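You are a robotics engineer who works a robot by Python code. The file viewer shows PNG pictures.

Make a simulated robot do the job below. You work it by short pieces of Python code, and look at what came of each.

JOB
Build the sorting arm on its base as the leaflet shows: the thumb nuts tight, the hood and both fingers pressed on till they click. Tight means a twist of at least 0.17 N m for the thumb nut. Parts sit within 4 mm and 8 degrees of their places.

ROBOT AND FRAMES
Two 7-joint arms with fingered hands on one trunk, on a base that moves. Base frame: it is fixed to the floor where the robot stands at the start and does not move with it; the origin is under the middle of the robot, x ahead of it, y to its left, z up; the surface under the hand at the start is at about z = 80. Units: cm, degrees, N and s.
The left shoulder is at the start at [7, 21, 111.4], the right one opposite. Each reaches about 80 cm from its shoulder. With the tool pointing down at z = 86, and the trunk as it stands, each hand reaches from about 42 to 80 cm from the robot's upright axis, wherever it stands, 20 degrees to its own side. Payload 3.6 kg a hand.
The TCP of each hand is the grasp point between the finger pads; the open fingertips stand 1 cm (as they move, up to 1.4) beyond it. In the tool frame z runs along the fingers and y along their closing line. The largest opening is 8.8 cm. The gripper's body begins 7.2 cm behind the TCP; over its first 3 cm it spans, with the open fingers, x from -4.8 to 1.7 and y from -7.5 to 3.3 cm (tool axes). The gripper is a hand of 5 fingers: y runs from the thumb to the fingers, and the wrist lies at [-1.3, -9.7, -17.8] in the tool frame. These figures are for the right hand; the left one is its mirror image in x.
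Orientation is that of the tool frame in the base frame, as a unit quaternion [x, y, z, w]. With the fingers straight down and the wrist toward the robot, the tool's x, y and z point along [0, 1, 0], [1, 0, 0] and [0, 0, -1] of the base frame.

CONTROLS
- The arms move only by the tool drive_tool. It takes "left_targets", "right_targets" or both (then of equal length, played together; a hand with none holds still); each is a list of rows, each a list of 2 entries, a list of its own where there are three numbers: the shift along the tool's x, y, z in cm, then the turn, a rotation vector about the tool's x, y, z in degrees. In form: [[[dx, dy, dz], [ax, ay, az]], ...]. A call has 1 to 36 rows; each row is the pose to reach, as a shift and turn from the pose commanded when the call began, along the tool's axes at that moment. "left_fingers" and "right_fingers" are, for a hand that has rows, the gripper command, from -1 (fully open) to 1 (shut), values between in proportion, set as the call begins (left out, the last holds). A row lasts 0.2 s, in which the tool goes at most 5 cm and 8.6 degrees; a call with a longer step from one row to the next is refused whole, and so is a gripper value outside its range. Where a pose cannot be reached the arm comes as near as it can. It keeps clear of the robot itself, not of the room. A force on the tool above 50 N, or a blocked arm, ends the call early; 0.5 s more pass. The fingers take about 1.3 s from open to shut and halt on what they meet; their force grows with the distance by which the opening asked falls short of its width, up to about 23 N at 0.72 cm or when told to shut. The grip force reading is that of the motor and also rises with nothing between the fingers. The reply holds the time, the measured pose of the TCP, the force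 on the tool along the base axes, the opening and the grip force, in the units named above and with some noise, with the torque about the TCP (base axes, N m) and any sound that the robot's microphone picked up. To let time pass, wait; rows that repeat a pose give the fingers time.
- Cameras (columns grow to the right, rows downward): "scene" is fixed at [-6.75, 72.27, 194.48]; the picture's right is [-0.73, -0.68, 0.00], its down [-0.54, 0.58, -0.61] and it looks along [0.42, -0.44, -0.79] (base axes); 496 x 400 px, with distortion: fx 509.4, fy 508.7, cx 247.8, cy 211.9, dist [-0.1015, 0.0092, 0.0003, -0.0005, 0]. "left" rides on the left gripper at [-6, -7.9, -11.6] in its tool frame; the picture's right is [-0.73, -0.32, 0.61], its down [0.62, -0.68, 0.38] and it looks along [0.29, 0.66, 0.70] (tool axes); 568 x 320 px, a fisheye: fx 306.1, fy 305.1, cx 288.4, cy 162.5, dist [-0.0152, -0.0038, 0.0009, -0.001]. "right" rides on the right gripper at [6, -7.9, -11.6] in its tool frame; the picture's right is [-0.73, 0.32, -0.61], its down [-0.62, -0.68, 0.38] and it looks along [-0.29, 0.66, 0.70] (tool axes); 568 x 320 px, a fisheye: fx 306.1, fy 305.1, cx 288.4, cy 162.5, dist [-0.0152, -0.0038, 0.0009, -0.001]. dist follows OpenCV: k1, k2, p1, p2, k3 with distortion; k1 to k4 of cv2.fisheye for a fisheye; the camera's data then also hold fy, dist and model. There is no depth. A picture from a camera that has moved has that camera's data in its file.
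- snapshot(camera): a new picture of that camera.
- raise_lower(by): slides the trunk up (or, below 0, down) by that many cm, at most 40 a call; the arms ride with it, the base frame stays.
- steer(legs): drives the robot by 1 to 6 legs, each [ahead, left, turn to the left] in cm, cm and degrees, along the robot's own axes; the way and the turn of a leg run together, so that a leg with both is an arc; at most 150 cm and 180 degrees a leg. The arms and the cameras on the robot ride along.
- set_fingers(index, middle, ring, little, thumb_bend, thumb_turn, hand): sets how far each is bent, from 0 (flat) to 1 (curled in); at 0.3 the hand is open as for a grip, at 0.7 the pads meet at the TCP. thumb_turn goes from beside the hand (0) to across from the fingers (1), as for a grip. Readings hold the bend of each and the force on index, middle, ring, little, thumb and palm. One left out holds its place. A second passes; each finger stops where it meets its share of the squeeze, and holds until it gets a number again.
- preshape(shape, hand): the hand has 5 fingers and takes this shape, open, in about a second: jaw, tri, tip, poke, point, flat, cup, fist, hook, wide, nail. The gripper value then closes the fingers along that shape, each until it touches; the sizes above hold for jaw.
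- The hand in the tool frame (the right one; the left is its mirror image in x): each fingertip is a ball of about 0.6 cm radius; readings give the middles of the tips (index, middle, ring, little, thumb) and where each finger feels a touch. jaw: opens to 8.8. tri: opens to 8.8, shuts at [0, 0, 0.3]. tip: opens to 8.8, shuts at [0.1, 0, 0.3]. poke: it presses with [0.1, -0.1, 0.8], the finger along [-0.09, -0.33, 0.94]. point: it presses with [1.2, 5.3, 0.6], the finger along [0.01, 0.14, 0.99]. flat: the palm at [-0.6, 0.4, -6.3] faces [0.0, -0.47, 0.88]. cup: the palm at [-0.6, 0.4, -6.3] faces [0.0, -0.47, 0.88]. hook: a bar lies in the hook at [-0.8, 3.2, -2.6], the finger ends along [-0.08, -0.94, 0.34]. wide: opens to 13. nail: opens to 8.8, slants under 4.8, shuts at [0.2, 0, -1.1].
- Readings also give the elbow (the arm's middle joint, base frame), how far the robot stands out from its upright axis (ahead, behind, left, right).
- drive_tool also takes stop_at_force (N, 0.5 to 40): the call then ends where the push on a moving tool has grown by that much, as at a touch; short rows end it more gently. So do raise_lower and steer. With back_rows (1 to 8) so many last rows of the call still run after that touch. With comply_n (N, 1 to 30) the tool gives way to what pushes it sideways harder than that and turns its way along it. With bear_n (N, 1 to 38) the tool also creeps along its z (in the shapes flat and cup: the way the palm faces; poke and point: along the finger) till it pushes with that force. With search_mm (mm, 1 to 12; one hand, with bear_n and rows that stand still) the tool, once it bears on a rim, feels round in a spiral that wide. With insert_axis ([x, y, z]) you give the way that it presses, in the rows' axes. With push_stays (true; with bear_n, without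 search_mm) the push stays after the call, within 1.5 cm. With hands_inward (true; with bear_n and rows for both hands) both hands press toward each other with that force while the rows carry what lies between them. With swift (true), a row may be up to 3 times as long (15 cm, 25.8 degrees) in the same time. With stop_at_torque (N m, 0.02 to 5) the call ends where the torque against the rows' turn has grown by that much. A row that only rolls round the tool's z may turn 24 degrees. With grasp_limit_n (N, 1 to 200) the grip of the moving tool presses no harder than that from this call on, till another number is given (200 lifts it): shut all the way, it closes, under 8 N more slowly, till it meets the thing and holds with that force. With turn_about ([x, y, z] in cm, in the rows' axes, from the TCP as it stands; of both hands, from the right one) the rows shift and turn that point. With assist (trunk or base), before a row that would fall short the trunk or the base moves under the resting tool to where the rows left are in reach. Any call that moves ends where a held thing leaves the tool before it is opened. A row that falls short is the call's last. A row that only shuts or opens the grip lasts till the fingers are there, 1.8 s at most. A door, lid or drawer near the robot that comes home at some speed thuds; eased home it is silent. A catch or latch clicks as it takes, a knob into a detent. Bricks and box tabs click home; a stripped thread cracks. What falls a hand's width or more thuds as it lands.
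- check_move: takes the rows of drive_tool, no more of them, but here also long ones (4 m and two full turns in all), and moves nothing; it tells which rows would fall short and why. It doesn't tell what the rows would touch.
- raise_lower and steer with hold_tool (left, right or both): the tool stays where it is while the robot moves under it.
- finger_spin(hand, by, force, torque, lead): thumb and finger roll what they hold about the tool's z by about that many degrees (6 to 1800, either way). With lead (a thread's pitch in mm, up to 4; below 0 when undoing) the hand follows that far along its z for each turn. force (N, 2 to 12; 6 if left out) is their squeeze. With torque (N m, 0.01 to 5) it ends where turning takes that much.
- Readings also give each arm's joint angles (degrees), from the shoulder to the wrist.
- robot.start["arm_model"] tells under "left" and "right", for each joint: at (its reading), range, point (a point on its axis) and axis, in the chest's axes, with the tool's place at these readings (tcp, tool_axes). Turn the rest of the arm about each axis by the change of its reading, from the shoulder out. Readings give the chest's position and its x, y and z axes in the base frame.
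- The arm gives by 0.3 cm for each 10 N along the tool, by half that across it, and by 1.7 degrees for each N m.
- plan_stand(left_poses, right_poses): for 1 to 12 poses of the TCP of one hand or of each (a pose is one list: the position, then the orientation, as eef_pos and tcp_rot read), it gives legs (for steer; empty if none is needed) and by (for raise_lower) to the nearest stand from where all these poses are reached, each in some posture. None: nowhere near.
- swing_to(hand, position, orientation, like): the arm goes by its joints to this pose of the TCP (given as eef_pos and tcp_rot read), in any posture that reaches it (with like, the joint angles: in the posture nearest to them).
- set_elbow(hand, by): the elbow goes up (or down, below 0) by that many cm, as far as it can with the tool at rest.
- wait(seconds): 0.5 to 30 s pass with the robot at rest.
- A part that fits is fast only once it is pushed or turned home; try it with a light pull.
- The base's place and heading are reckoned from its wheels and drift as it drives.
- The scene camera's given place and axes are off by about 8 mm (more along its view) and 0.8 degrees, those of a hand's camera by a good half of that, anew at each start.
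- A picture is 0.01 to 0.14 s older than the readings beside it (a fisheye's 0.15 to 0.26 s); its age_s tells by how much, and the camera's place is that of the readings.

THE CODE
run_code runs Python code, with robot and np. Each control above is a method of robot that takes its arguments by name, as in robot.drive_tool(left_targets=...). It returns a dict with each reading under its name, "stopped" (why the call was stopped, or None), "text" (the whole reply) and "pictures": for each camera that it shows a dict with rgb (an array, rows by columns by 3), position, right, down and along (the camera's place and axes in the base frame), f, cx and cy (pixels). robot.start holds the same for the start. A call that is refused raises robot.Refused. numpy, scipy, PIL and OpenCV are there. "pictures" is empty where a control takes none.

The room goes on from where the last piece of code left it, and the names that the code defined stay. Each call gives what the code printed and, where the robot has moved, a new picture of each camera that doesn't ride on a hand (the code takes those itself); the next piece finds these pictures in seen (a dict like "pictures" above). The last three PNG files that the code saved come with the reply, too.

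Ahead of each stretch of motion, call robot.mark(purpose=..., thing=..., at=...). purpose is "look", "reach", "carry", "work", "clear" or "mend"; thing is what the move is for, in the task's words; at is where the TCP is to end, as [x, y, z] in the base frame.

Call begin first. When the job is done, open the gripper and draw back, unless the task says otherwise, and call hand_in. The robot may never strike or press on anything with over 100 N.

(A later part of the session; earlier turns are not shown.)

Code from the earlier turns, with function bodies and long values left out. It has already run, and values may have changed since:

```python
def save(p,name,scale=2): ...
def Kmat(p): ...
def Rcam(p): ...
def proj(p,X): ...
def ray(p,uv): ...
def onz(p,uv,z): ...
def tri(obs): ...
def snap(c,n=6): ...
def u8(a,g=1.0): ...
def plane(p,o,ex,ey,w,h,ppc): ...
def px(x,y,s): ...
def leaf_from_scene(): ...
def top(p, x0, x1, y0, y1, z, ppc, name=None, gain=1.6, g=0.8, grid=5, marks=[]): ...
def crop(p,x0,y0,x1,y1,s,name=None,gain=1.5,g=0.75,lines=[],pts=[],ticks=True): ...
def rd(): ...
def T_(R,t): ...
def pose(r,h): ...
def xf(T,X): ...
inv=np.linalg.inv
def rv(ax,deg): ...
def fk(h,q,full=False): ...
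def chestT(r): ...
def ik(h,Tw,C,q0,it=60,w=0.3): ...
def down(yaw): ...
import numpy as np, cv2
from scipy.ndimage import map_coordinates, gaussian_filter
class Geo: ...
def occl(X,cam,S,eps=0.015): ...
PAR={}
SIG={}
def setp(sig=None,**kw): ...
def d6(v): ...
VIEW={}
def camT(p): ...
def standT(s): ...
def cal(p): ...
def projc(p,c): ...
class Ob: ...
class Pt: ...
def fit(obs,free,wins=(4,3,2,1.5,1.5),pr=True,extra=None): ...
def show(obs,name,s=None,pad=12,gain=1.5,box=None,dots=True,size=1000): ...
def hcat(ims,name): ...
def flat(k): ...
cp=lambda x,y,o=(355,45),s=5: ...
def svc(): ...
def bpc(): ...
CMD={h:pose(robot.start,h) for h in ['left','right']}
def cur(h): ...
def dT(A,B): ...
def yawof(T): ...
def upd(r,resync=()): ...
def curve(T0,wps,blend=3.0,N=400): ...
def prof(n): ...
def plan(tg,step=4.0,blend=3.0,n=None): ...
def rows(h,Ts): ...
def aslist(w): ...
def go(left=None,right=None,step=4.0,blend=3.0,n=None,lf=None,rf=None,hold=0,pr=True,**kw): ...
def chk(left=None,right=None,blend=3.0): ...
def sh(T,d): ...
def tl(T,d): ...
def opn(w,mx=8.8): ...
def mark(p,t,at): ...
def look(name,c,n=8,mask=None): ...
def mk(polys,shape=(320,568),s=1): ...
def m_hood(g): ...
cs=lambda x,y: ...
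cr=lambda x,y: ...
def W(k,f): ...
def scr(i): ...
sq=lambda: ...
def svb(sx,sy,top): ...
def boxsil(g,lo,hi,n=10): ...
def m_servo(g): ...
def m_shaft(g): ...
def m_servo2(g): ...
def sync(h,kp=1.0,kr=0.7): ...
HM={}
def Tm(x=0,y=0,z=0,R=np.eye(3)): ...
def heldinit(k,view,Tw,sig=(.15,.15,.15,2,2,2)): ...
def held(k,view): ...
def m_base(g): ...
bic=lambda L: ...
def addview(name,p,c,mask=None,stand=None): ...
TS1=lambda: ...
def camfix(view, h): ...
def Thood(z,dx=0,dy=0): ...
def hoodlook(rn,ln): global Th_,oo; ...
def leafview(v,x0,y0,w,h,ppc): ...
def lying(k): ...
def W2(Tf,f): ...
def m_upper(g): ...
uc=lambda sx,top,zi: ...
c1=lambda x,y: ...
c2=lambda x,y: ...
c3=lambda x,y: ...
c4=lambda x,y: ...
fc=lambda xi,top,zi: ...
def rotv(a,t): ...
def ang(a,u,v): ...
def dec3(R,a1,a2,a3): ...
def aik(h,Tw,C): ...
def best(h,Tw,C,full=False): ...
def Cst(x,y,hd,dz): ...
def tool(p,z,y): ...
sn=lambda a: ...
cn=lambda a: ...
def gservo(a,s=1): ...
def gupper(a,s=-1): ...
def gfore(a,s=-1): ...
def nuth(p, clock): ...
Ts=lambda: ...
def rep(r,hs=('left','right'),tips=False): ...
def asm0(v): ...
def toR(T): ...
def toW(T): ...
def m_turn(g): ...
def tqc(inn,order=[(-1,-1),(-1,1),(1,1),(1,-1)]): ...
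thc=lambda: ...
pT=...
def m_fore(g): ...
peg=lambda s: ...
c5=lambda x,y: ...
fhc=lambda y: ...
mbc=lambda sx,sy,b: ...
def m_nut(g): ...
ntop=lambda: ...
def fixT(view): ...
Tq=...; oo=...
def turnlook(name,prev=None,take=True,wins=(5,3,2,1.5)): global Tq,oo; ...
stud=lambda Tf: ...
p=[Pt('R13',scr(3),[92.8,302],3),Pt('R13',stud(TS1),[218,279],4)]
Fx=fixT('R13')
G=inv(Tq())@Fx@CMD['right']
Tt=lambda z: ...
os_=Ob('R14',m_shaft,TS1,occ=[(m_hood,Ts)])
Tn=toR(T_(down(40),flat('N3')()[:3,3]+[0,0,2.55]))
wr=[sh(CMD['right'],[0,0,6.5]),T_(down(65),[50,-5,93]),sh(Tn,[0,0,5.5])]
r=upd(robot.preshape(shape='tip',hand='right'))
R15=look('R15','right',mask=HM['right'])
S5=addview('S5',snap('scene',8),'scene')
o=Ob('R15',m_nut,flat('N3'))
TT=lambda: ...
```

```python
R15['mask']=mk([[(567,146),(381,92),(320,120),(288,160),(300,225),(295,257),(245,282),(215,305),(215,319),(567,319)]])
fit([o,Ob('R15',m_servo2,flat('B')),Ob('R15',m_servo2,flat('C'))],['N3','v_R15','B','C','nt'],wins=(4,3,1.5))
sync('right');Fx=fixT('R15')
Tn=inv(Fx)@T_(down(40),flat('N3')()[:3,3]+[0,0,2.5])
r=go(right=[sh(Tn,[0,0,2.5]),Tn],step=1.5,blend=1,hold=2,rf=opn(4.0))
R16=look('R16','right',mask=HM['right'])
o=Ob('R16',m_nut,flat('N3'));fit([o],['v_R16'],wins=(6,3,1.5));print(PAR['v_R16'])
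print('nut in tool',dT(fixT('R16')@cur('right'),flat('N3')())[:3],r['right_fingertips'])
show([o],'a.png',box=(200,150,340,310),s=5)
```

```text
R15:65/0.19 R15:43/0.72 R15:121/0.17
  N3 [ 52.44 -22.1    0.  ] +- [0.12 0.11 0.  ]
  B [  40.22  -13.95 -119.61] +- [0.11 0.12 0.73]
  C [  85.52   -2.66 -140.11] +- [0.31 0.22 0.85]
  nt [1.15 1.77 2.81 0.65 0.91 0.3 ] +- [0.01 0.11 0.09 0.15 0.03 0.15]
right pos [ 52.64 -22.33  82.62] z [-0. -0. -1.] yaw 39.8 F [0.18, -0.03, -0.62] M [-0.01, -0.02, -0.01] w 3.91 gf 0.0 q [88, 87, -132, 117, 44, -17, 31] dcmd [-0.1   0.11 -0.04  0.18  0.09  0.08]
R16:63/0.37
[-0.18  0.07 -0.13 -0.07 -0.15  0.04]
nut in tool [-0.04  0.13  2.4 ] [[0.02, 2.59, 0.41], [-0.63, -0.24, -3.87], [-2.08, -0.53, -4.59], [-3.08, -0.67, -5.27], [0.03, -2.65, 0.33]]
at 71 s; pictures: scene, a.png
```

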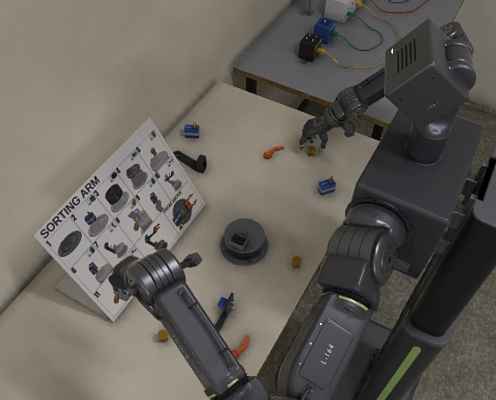

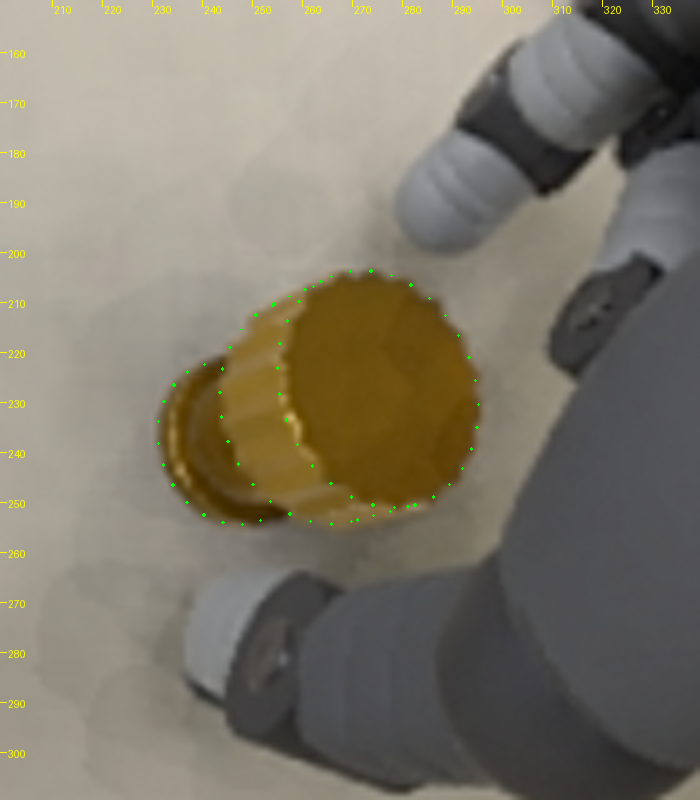

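```python
sync('right')
fit([Ob('R15',m_nut,flat('N3')),Ob('R16',m_nut,flat('N3')),Ob('R8',m_nut,flat('N2'))],['nt','v_R16','v_R15','N3','N2'],wins=(2,1.2))
r=go(right=tl(CMD['right'],[0,.1,-.2]),rf=1.0,n=1,grasp_limit_n=10);rep(r,['right'],True)
HM['right3']=mk([[(567,146),(381,92),(310,106),(268,170),(268,200),(290,203),(310,205),(300,235),(295,250),(238,250),(232,275),(232,319),(567,319)]])
R17=look('R17','right',mask=HM['right3'],n=6);PAR['v_R17']=PAR['v_R16'].copy()
heldinit('hN','R17',flat('N3')(),sig=(.2,.2,.2,4,4,1e-3))
o=Ob('R17',m_nut,held('hN','R17'));fit([o],['hN'],wins=(5,3,1.5))
print('nut in tool',dT(fixT('R17')@cur('right'),held('hN','R17')())[:3])
show([o],'a.png',box=(200,150,340,310),s=5)
```

```text
R15:61/0.18 R16:59/0.28 R8:68/0.20
  nt [1.15 1.76 2.79 0.61 0.91 0.3 ] +- [0.01 0.05 0.04 0.06 0.02 0.15]
  N3 [ 52.58 -22.08   0.  ] +- [0.09 0.08 0.  ]
  N2 [40.38 49.07  0.  ] +- [0.02 0.05 0.  ]
right pos [ 52.54 -22.28  82.66] z [-0.  0. -1.] yaw 39.8 F [1.1, 0.0, 0.6] M [0.02, -0.02, -0.01] w 1.75 gf 3.2 q [88, 87, -131, 117, 44, -17, 30] dcmd [ 0.1  -0.14  0.16 -0.1  -0.03  0.02]
  touch [[0.04, 1.13, 0.31], None, None, None, [0.08, -1.33, 0.27]] [1.3, 0.0, 0.0, 0.0, 1.1, 0.0]
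right pos [ 52.54 -22.28  82.66] z [-0.  0. -1.] yaw 39.8 F [1.1, 0.0, 0.6] M [0.02, -0.02, -0.01] w 1.75 gf 3.2 q [88, 87, -131, 117, 44, -17, 30] dcmd [ 0.1  -0.14  0.16 -0.1  -0.03  0.02]
  touch [[0.04, 1.13, 0.31], None, None, None, [0.08, -1.33, 0.27]] [1.3, 0.0, 0.0, 0.0, 1.1, 0.0]
  tips [[0.08, 1.46, 0.38], [-0.7, -0.27, -4.08], [-2.08, -0.53, -4.59], [-3.08, -0.67, -5.27], [0.09, -1.88, 0.36]]
R17:48/0.31
  hN [-0.07 -0.05 -0.07  0.36  1.74  0.  ] +- [0.05 0.02 0.07 0.62 0.63 0.  ]
nut in tool [-0.14  0.08  2.51]
at 72 s; pictures: scene, a.png
```

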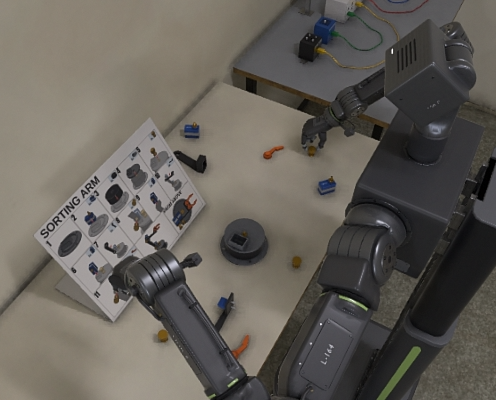

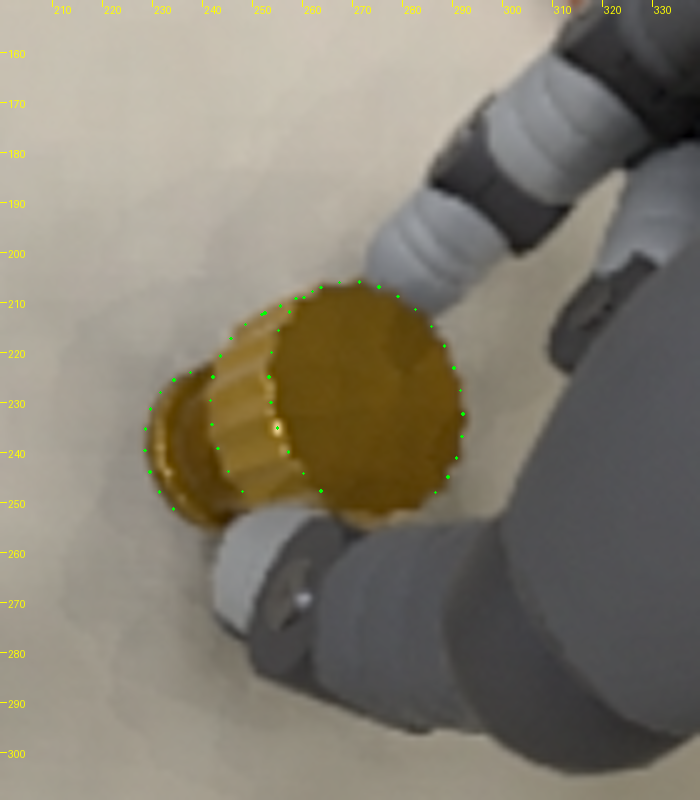

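```python
for c in ['left','right']:
    D=np.array([dT(p['read'],p['T0']) for p in VIEW.values() if p['c']==c and 'read' in p]);print(c,D.mean(0),D.std(0))
MOUNT={}
for c,s in (('left',-1),('right',1)):
    D=np.array([dT(p['read'],p['T0']) for p in VIEW.values() if p['c']==c and 'read' in p]);m=D.mean(0);m[:3]=[6*s,-7.9,-11.6];MOUNT[c]=d6(m)
def intool(view,Tw):
    p=VIEW[view];return MOUNT[p['c']]@d6(PAR['cam_'+p['c']])@inv(camT(p))@Tw
print('nut',intool('R17',held('hN','R17')())[:3,3],'turn',xf(intool('R12',held('hT','R12')()),[-3.07,1,1.75]),'servo',intool('L4',held('hA','L4')())[:3,3])
sync('right');Fx=fixT('R17');G=inv(held('hN','R17')())@Fx@CMD['right']
Tnut=lambda z:T_(np.eye(3),Tm(0,0,z)[:3,3])
Tt=lambda z:toR(Tnut(z)@G)
wr=[sh(CMD['right'],[0,0,8]),Tt(10),Tt(7.0)]
rr=chk(right=wr)
mark('carry','thumb nut',Tt(5))
go(right=CMD['right'],n=1,rf=1.0)
```

```text
left [  -6.03   -7.78  -11.64  -39.36  -45.61 -136.12] [0.07 0.12 0.05 0.08 0.1  0.1 ]
right [  5.95  -7.85 -11.67 -39.36  45.58 136.07] [0.11 0.09 0.09 0.13 0.13 0.1 ]
nut [ 0.09 -0.12  2.76] turn [ 0.01 -0.16  0.12] servo [ 0.02 -0.16  3.02]
every row is in reach
right fingertips at the last pose, as now bent (base frame): [[45.8, 17.3, 89.6], [44.7, 15.6, 93.9], [45.4, 14.4, 94.6], [45.9, 13.6, 95.2], [43.2, 15.1, 89.6]]
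right pos [ 52.54 -22.29  82.64] z [-0.  0. -1.] yaw 39.8 F [0.21, 0.11, 0.21] M [0.0, 0.01, 0.01] w 1.82 gf 4.4 q [88, 87, -131, 117, 44, -17, 30] dcmd [-0.01 -0.01  0.02 -0.03 -0.01  0.01]
  touch [[0.11, 1.01, 0.32], None, None, None, [0.1, -1.28, 0.22]] [9.0, 0.0, 0.0, 0.0, 8.8, 0.0]
at 73 s; pictures: scene
```

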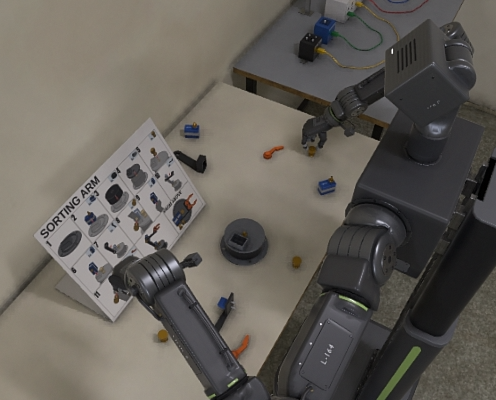

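```python
r=go(right=wr,step=3.8,hold=1)
def m_stud(g):
    L,Wd,H,e=PAR['sv'];br,bh,a,sh_,r_,st=PAR['sf']
    g.rect([e-a,-a],[e+a,a],H+sh_,n=5);g.cyl([e,0,0],r_,H+sh_,H+st-.15,caps=(0,0),ns=6)
def m_turn2(g):
    R,H,a=PAR['tt'];cx,wx,wy,hp,t=PAR['tq'];g.circ([0,0,H],R,n=60);g.S.append(('c',np.zeros(3),R,0,H,'z'))
    g.rect([cx-wx,-wy],[cx+wx,wy],hp,n=8);g.rect([cx-wx+t,-wy+t],[cx+wx-t,wy-t],hp,n=10);g.solid([cx-wx,-wy,H],[cx+wx,wy,hp])
def nutlook(name,prev=None,wins=(6,4,2,1.5),free=[]):
    global Tq,oo
    look(name,'right',mask=HM['right3'])
    if prev: PAR['v_'+name]=PAR['v_'+prev].copy()
    SIG['v_'+name]=np.array([.15,.15,.15,.25,.25,.25]);Tq=held('hN',name);oc=[(m_nut,Tq)]
    oo=[Ob(name,m_nut,Tq),Ob(name,m_turn2,TT,occ=oc),Ob(name,m_base,flat('base'),occ=oc+[(m_turn,TT),(m_hood,Ts)]),Ob(name,m_stud,TS1,occ=oc)]
    fit(oo,['hN','v_'+name]+free,wins=wins);print(PAR['v_'+name],'nut vs shaft',dT(Tnut(0),Tq()))
    show(oo,'a.png',box=(120,120,340,320),s=5)
nutlook('R18',free=['tseat'])
```

```text
right pos [44.64 16.38 89.94] z [ 0.03 -0.01 -1.  ] yaw 39.8 F [0.5, 1.0, -0.6] M [0.0, 0.01, -0.02] w 1.59 gf 4.3 q [86, 16, -115, 122, 31, -72, 97] dcmd [-0.02  0.03 -0.22 -0.04 -0.09  0.05]
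  touch [[0.06, 1.01, 0.41], None, None, None, [0.24, -1.35, 0.27]] [4.7, 0.0, 0.0, 0.0, 4.5, 0.0]
R18:42/0.35 R18:104/0.45 R18:19/0.14 R18:15/0.27
  hN [ 0.06  0.05 -0.2  -0.52 -1.07  0.  ] +- [0.06 0.03 0.09 0.74 0.67 0.  ]
  tseat [-0.08 -0.2   4.36 -0.16 -0.27 -0.61] +- [0.03 0.05 0.09 0.47 0.44 0.49]
[-0.04  0.06  0.03 -0.02 -0.11  0.06] nut vs shaft [-0.13  0.22  6.75 -0.79 -2.72 -0.08]
at 77 s; pictures: scene, a.png
```

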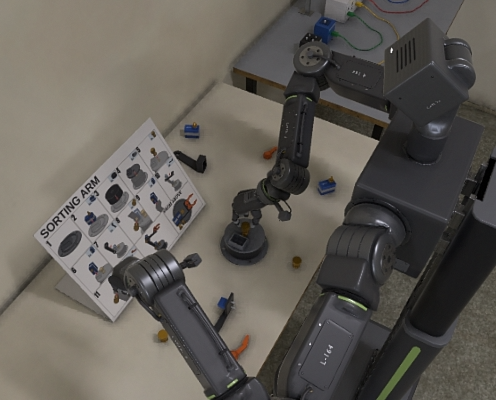

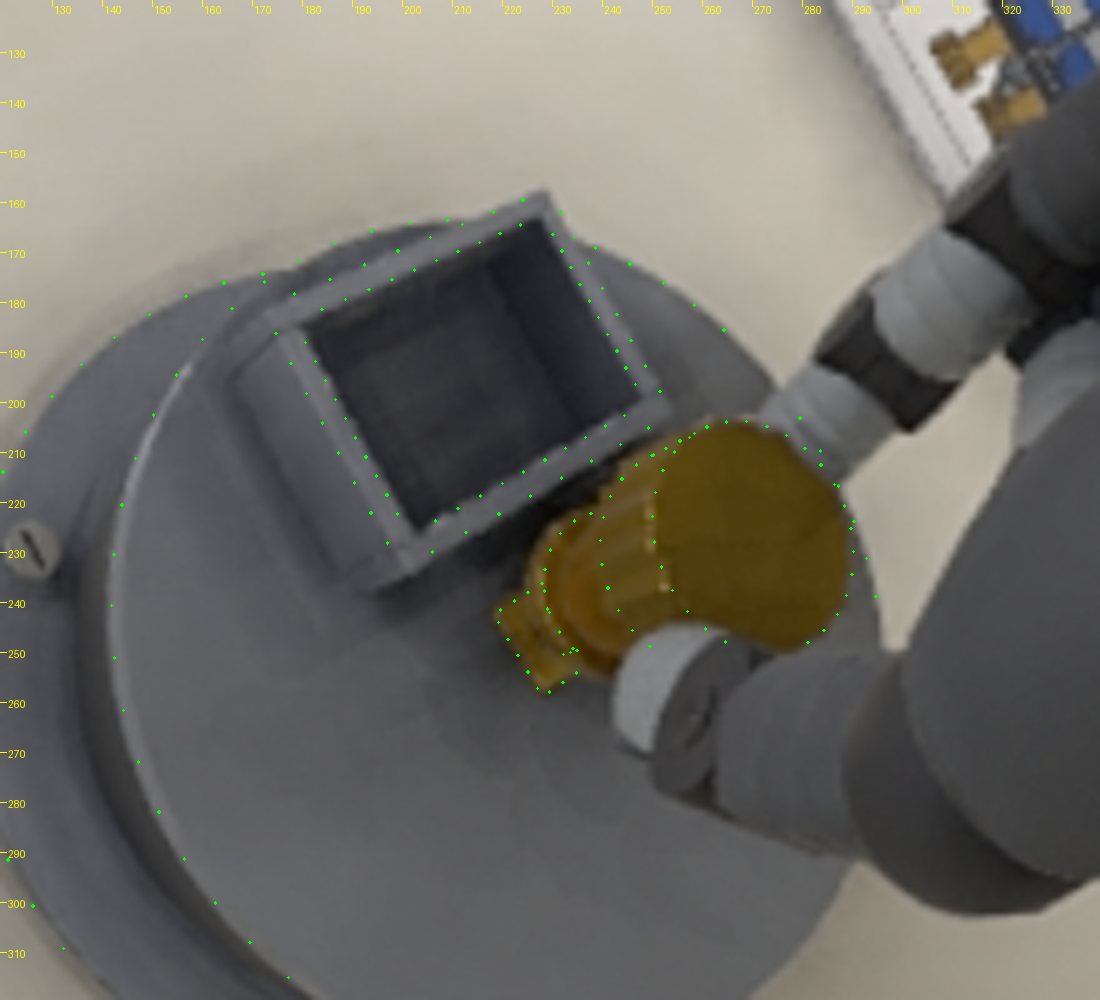

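```python
setp([.02,.02,.3,.3,.3,3],tseat=[0,0,4.3,0,0,0])
print([np.round(proj(cal('R18'),scr(i)())) for i in range(4)], proj(cal('R18'),xf(TT(),tqc(1)())))
sqc=lambda Tf,L:(lambda:xf(Tf(),[[PAR['sv'][3]+sx*PAR['sf'][2],sy*PAR['sf'][2],PAR['sv'][2]+PAR['sf'][3]] for sx,sy in L]))
print(proj(cal('R18'),sqc(TS1,[(-1,-1),(1,-1)])()))
p18=[Pt('R18',W2(TT,tqc(1)),[[179.5,185.5],[228,163],[248.5,198.5],[203,227]],3),Pt('R18',scr(2),[125.5,229.5],3),Pt('R18',W2(TT,lambda:[[0-.6,-.6,PAR['tt'][1]],[.6,-.6,PAR['tt'][1]]]),[[218,241],[229,258]],3)]
Tq12=held('hT','R12')
ot=[Ob('R9',m_turn,flat('turn')),Ob('R10',m_turn,flat('turn')),Ob('R0',m_turn,flat('turn'))]
fit(oo[:3]+p18+ot+pT,['hN','v_R18','tseat','tt','tq','turn','v_R9','v_R10','v_R0'],wins=(2,1.2));print(PAR['v_R18'],'nut vs shaft',dT(Tnut(0),Tq()),[q.res() for q in p18])
print(intool('R18',Tq())[:3,[3,2]].T)
show(oo,'a.png',box=(120,120,340,320),s=4)
```

```text
[array([[265., 273.]]), array([[214., 187.]]), array([[126., 230.]]), array([[189., 332.]])] [[181.48 184.95]
 [230.31 163.22]
 [251.06 200.4 ]
 [204.65 227.32]]
[[218.28 242.5 ]
 [228.14 258.92]]
R18:35/0.20 R18:97/0.34 R18:18/0.49 R18:8/0.19 R18:2/0.16 R18:4/0.06 R9:121/0.20 R10:104/0.22 R0:171/0.23 R9:8/0.38 R9:8/0.48 R9:8/0.17 R0:8/0.24
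  hN [ 0.05  0.05 -0.17 -0.39 -1.23  0.  ] +- [0.06 0.03 0.09 0.81 0.71 0.  ]
  tseat [-0.    0.    4.38 -0.08 -0.08  1.22] +- [0.02 0.02 0.1  0.25 0.26 0.29]
  tt [5.27 0.74 0.6 ] +- [0.02 0.06 0.01]
  tq [-3.08  1.54  2.07  2.31  0.28] +- [0.02 0.01 0.01 0.06 0.01]
  turn [ 75.37 -15.73 127.72] +- [0.07 0.08 0.2 ]
[ 0.05  0.08 -0.12  0.01  0.02  0.03] nut vs shaft [-0.15  0.15  6.95 -0.67 -3.02 -0.09] [array([-0.04, -0.14, -0.57, -0.32,  0.03,  0.57,  0.09, -0.24]), array([0.21, 0.11]), array([ 0.  ,  0.04, -0.34,  0.07])]
[[ 0.1   0.04  2.85]
 [ 0.02 -0.01 -1.  ]]
at 77 s; pictures: a.png
```

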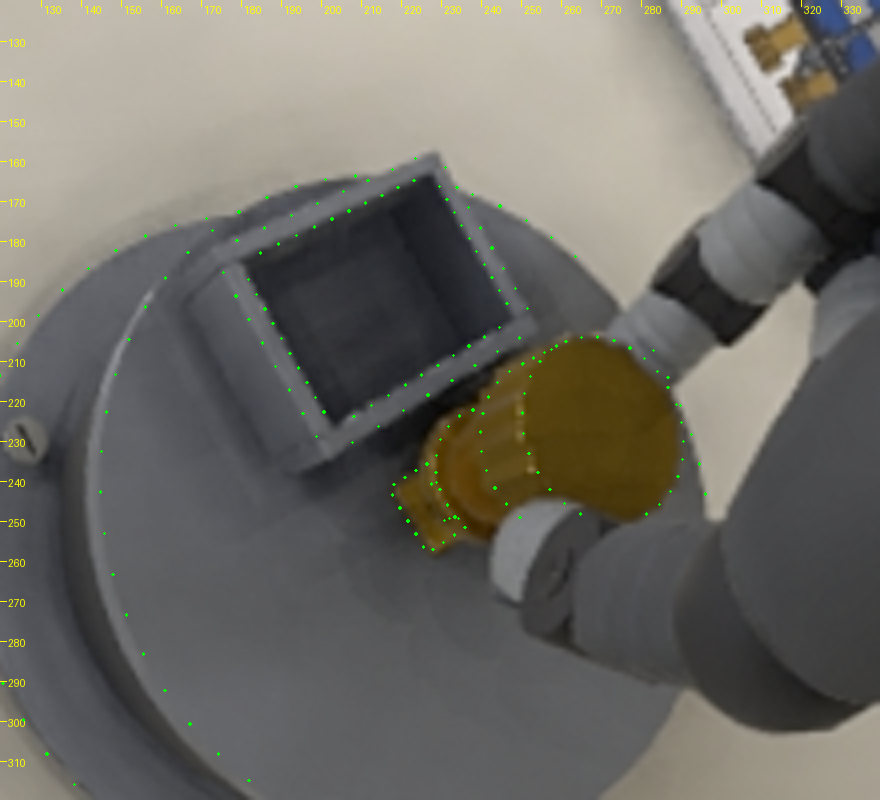

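```python
sync('right');Fx=fixT('R18')
def tooltrue(view):
    p=VIEW[view];return camT(p)@inv(MOUNT[p['c']]@d6(PAR['cam_'+p['c']]))
Ttool=tooltrue('R18');nb=intool('R18',Tq())[:3,3]
def tgt(z):
    R=down(40);return T_(R,Tm(0,0,z)[:3,3]-R@nb)
cmd=lambda T:CMD['right']@inv(Ttool)@T
mark('carry','thumb nut',cmd(tgt(5.9)))
C0_=CMD['right'].copy();w=[cmd(tgt(6.6)),cmd(tgt(5.2))]
r=go(right=w,step=.25,blend=.1,stop_at_force=2.5)
print('by hand',xf(inv(Tnut(0))@Ttool@inv(C0_)@cur('right'),nb))
nutlook('R19','R18')
```

```text
STOPPED: stopped in row 11 (right hand): the force on the tool changed by as much as was asked; the commanded pose now lies on the row's line, as far along as the tool got
right pos [45.07 16.13 88.85] z [ 0.  0. -1.] yaw 40.2 F [-0.3, -0.4, 0.3] M [0.0, 0.02, -0.01] w 1.68 gf 5.6 q [84, 17, -115, 121, 30, -69, 96] dcmd [-0.19  0.1  -0.66 -0.18  0.03 -0.27]
  touch [[0.1, 1.04, 0.46], None, None, None, [0.21, -1.37, 0.25]] [5.8, 0.0, 0.0, 0.0, 5.8, 0.1]
by hand [ 0.2  -0.08  5.86]
R19:43/0.26 R19:99/0.27 R19:20/0.59 R19:7/0.76
  hN [-0.01  0.02 -0.18  0.54  0.44  0.  ] +- [0.07 0.03 0.08 0.67 0.81 0.  ]
[ 0.04  0.1  -0.03  0.15 -0.13  0.11] nut vs shaft [-0.01 -0.11  5.87  0.81  0.18  0.24]
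at 80 s; pictures: scene, a.png
```

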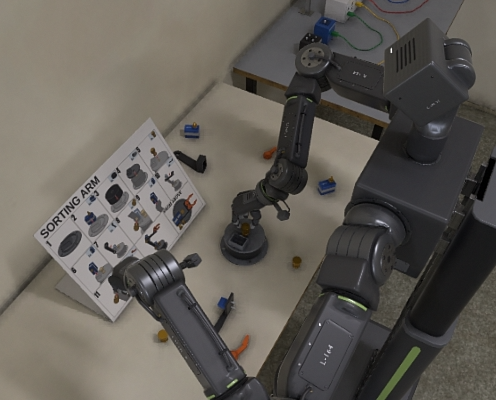

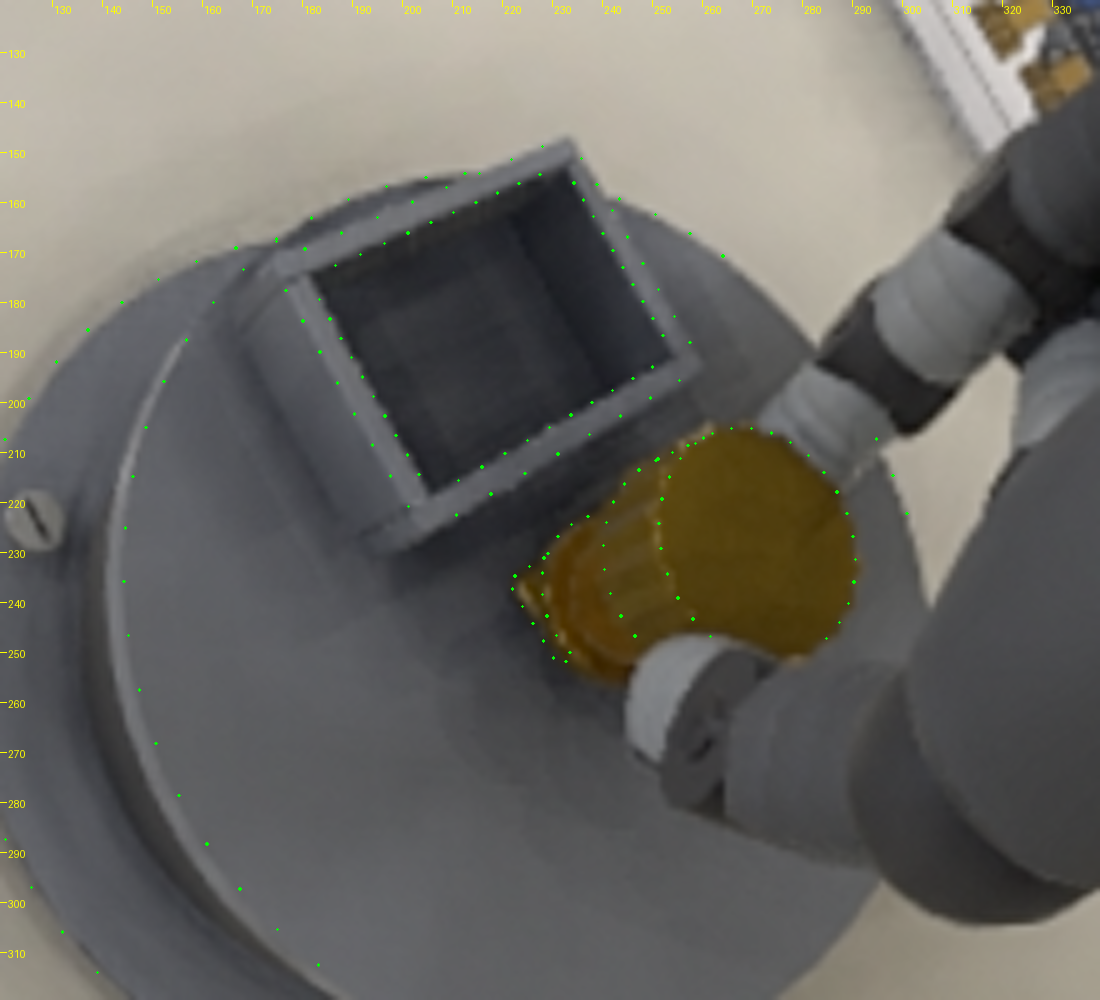

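```python
mark('work','thumb nut',cur('right'))
r=upd(robot.finger_spin(hand='right',by=360,lead=1.5,torque=0.22,force=6),['right']);rep(r,['right'],True)
print([l for l in r['text'].split('\n') if not l.startswith(('left','right_','chest','stands','trunk','robot'))])
SIG['hN']=np.array([.3,.3,.4,4,4,1e-3])
nutlook('R20','R19')
```

```text
STOPPED: it turns too hard, or the strokes slip, at about 0.00 N m
right pos [45.01 16.21 88.88] z [ 0.  0. -1.] yaw 60.2 F [0.3, 0.2, -1.2] M [0.02, 0.01, 0.0] w 3.94 gf 0.1 q [95, 17, -125, 120, 30, -47, 87] dcmd [ 0. -0.  0.  0.  0.  0.]
  tips [[0.01, 2.63, 0.26], [-0.65, -0.22, -4.04], [-2.08, -0.59, -4.7], [-3.1, -0.67, -5.23], [-0.03, -2.74, 0.15]]
  extra {'heard': 'thud, thud', 'fingers rolled': 349.0, 'strokes': 10}
['time: 147.7', 'heard: thud, thud', 'fingers rolled: 349.0', 'strokes: 10', 'stopped: it turns too hard, or the strokes slip, at about 0.00 N m']
R20:17/0.49 R20:78/0.21 R20:14/0.98 R20:8/0.98
  hN [-0.05  0.08 -0.02 -1.52 -3.78  0.  ] +- [0.16 0.08 0.28 2.03 1.04 0.  ]
[-0.12  0.04 -0.03  0.08 -0.05  0.13] nut vs shaft [-0.03 -0.07  5.89 -0.64 -4.39 20.28]
at 148 s; pictures: scene, a.png
```

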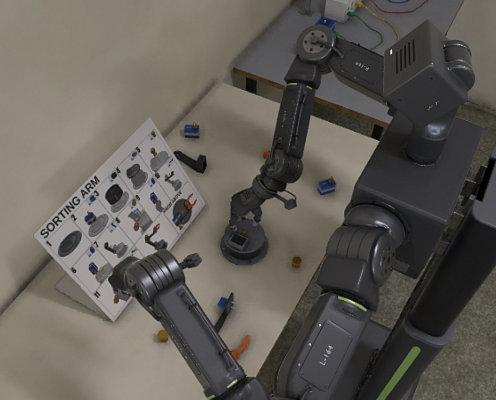

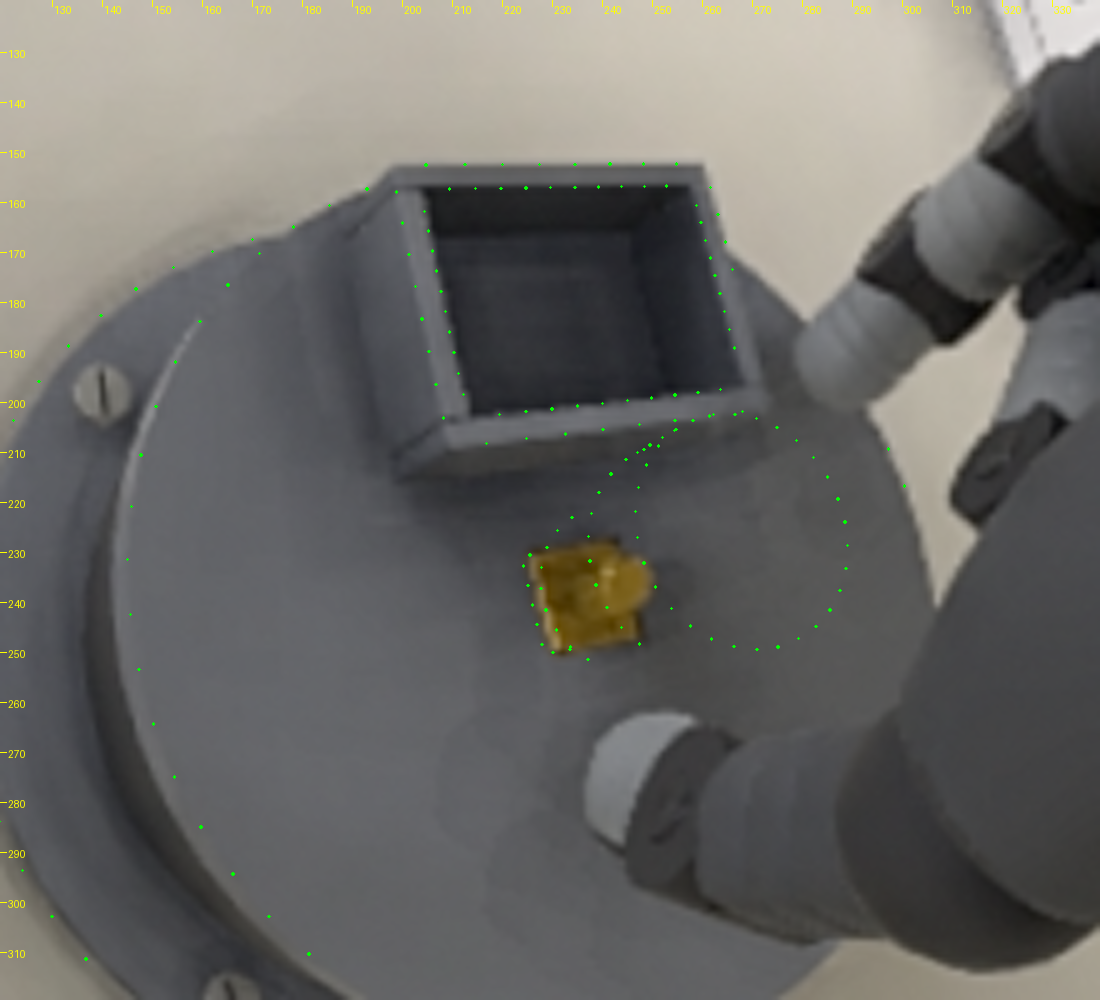

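```python
S6=addview('S6',snap('scene',12),'scene');L15=look('L15','left',mask=HM['left'])
crop(S6,0,0,496,400,3,'a.png')
crop(VIEW['R20'],0,0,568,320,2,'b.png');crop(L15,0,0,568,320,2,'c.png')
```

```text
at 148 s; pictures: a.png, b.png, c.png
```

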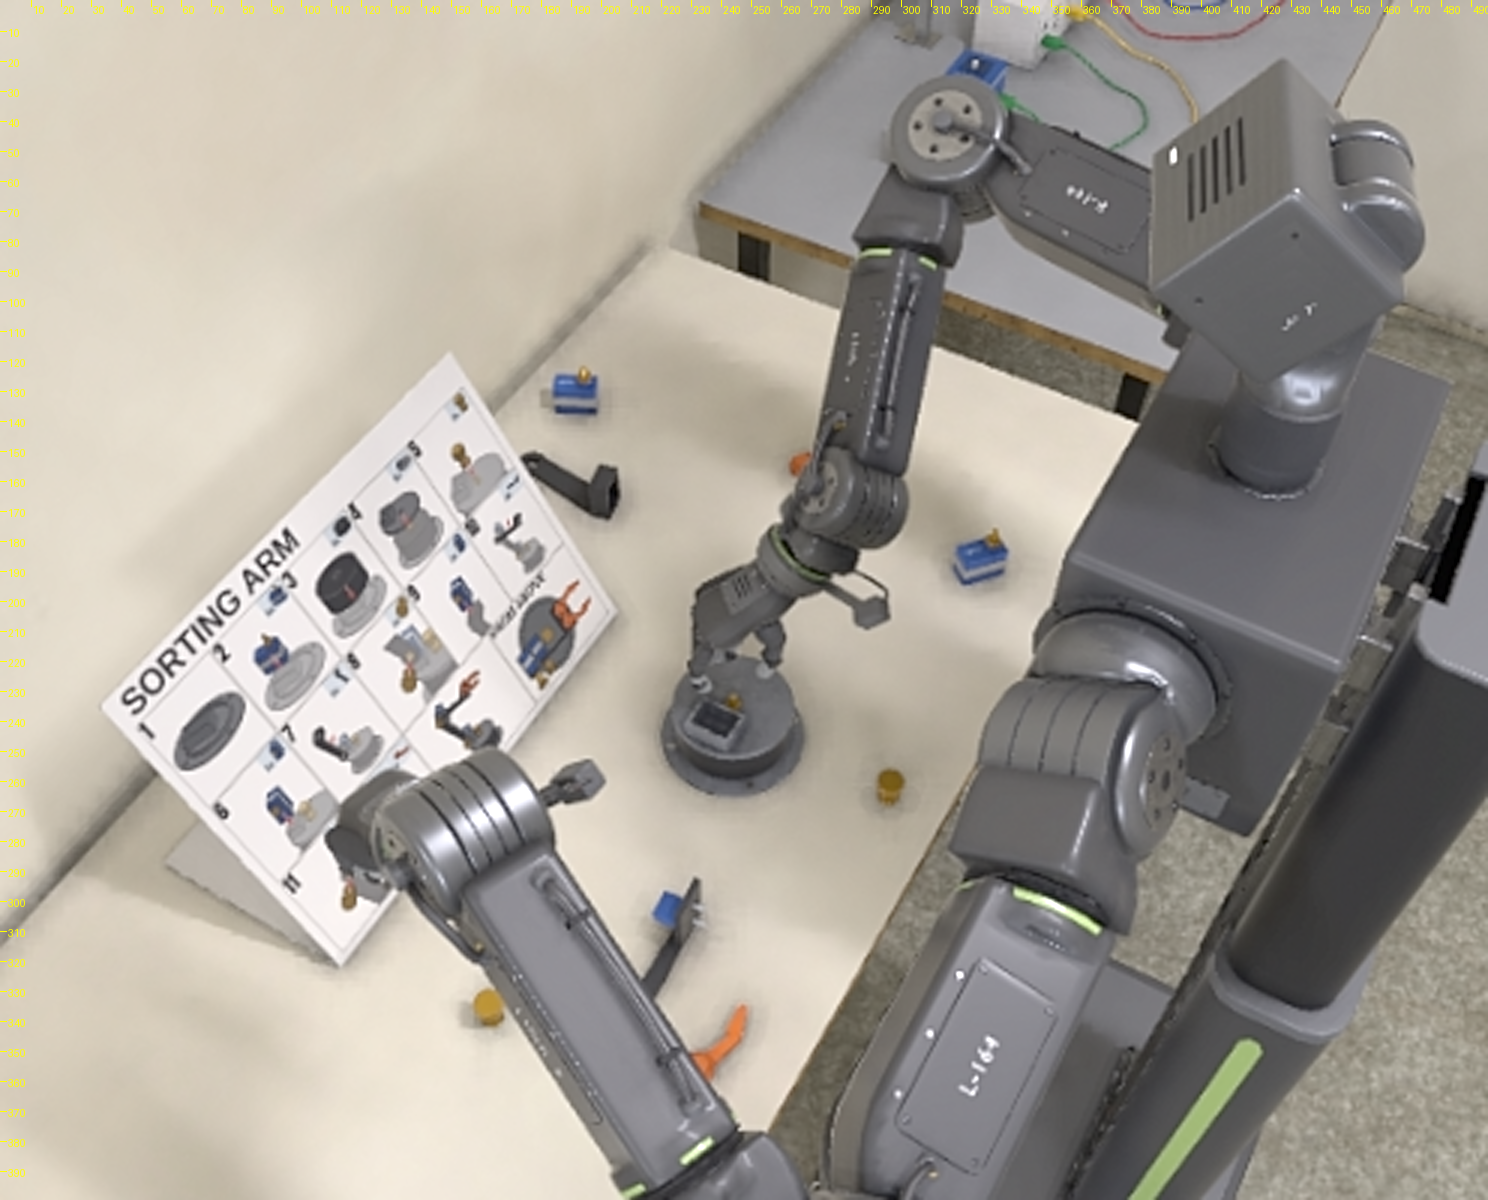

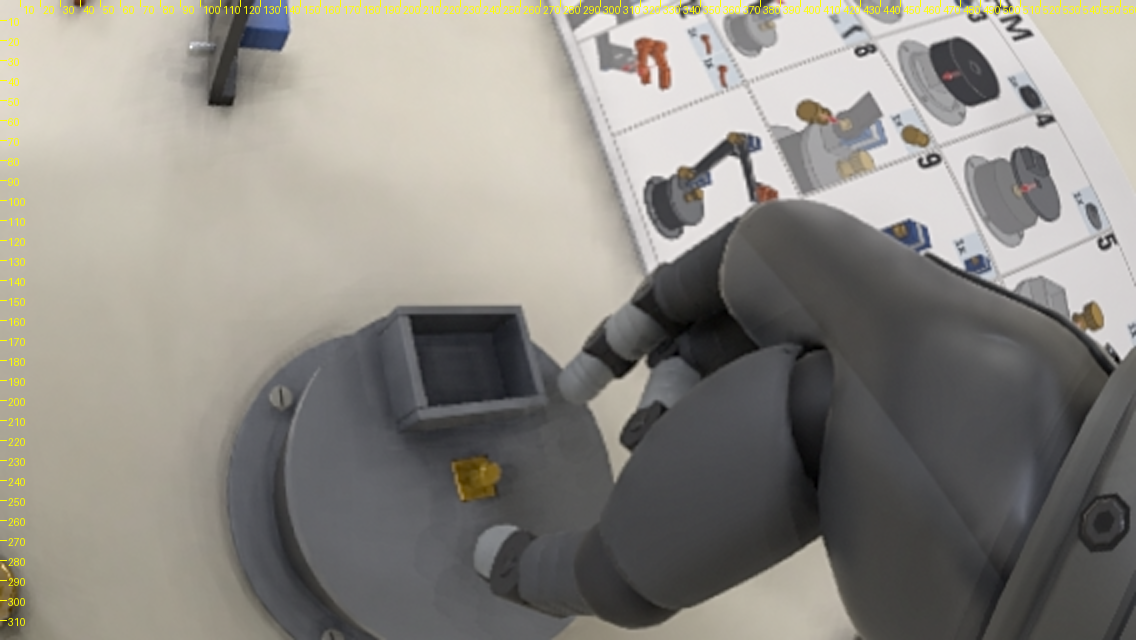

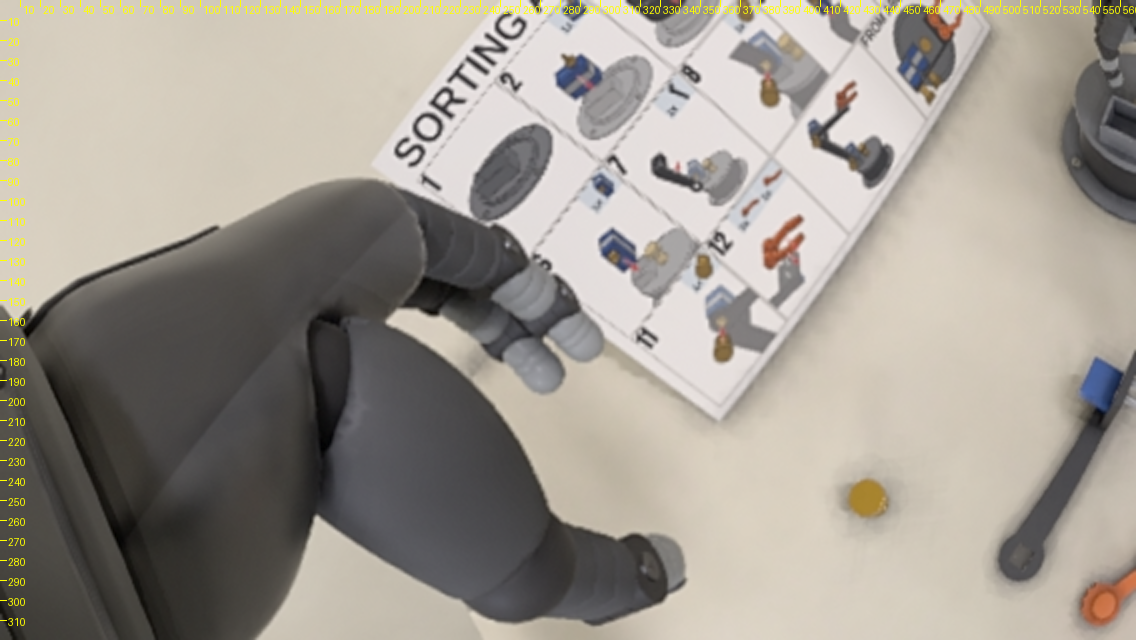

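```python
def gold(p):
    a=p['rgb'];return (a[...,0]+a[...,1])/2-a[...,2]*1.35
for n in ['S5','S6']:
    g=gaussian_filter(gold(VIEW[n]),.7);from scipy.ndimage import label,center_of_mass
    lb,k=label(g>8);print(n,[(np.round(center_of_mass(lb==i)[::-1]).astype(int).tolist(),int((lb==i).sum())) for i in range(1,k+1) if center_of_mass(lb==i)[1]>215 and center_of_mass(lb==i)[0]>110])
hcat([crop(S5,250,200,496,400,4,gain=2),crop(S6,250,200,496,400,4,gain=2)],'a.png')
```

```text
S5 [([351, 112], 13), ([374, 121], 134), ([272, 151], 122), ([311, 150], 73), ([331, 179], 11), ([244, 234], 11), ([296, 261], 101), ([241, 347], 156), ([400, 372], 348)]
S6 [([351, 113], 323), ([266, 154], 37), ([331, 178], 14), ([244, 234], 13), ([296, 262], 94), ([240, 348], 170), ([400, 372], 348)]
at 148 s; pictures: a.png
```

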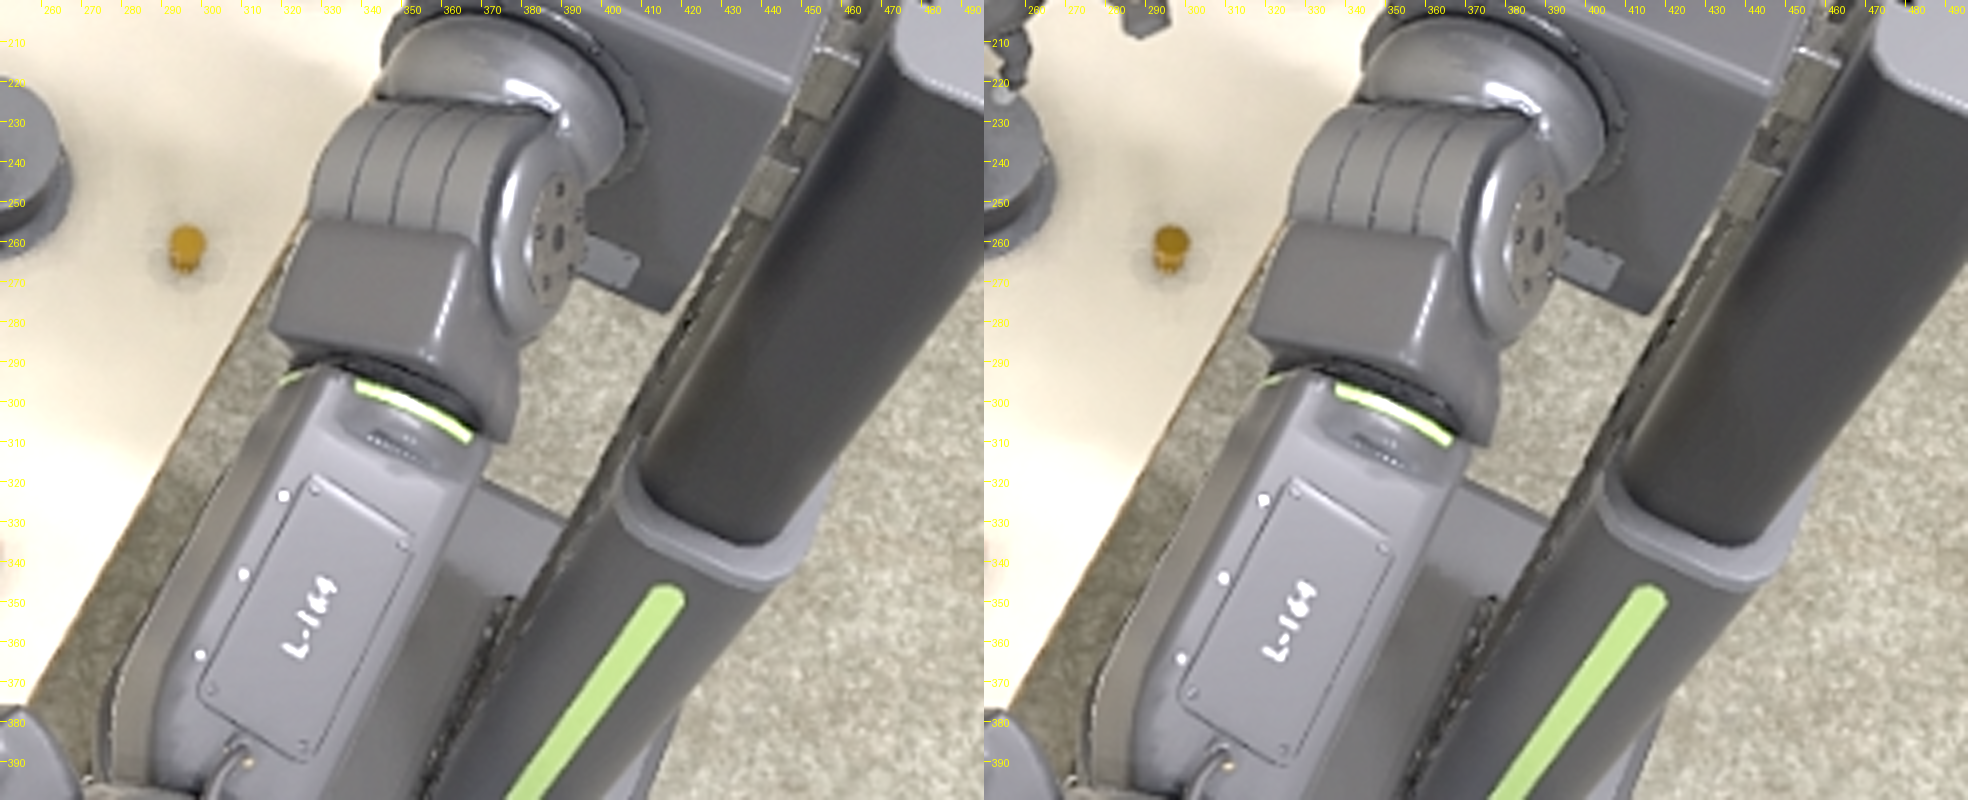

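```python
wr=[sh(CMD['right'],[0,0,6]),T_(down(45),[45,-14,110])]
rr=chk(right=wr)
mark('look','thumb nut',wr[-1])
r=go(right=wr,hold=1)
S7=addview('S7',snap('scene',8),'scene');R21=look('R21','right',mask=HM['right'])
crop(S7,100,50,400,350,4,'a.png');crop(R21,0,0,568,320,2,'b.png')
```

```text
right hand would fall short: row 6, 7, 8, 9, 10, 11 (row 6: joint 4 at its end (1 is at the shoulder); short by 3.2 cm and 1.0 degrees; the last pose is in reach with the trunk moved by -10.0 cm; with assist the robot looks for a place from which the rows are in reach)
right fingertips at the last pose, as now bent (base frame): [[46.7, -12.2, 109.5], [45.2, -14.7, 113.8], [46.0, -15.9, 114.5], [46.6, -16.7, 115.0], [43.0, -15.9, 109.7]]
right pos [ 45.04   4.32 100.77] z [-0. -0. -1.] yaw 54.0 F [0.8, -0.1, -0.9] M [0.01, 0.01, -0.02] w 3.94 gf 0.1 q [118, 44, -128, 144, 48, -47, 77] dcmd [12.93 12.98  9.23  0.19  0.17 -9.  ]
  extra {'right hand out of reach, approached as far as the arm can': 'row 6 (row 6: joint 4 at its end (1 is at the shoulder); short by 1.0 cm and 0.0 degrees)'}
at 150 s; pictures: scene, a.png, b.png
```

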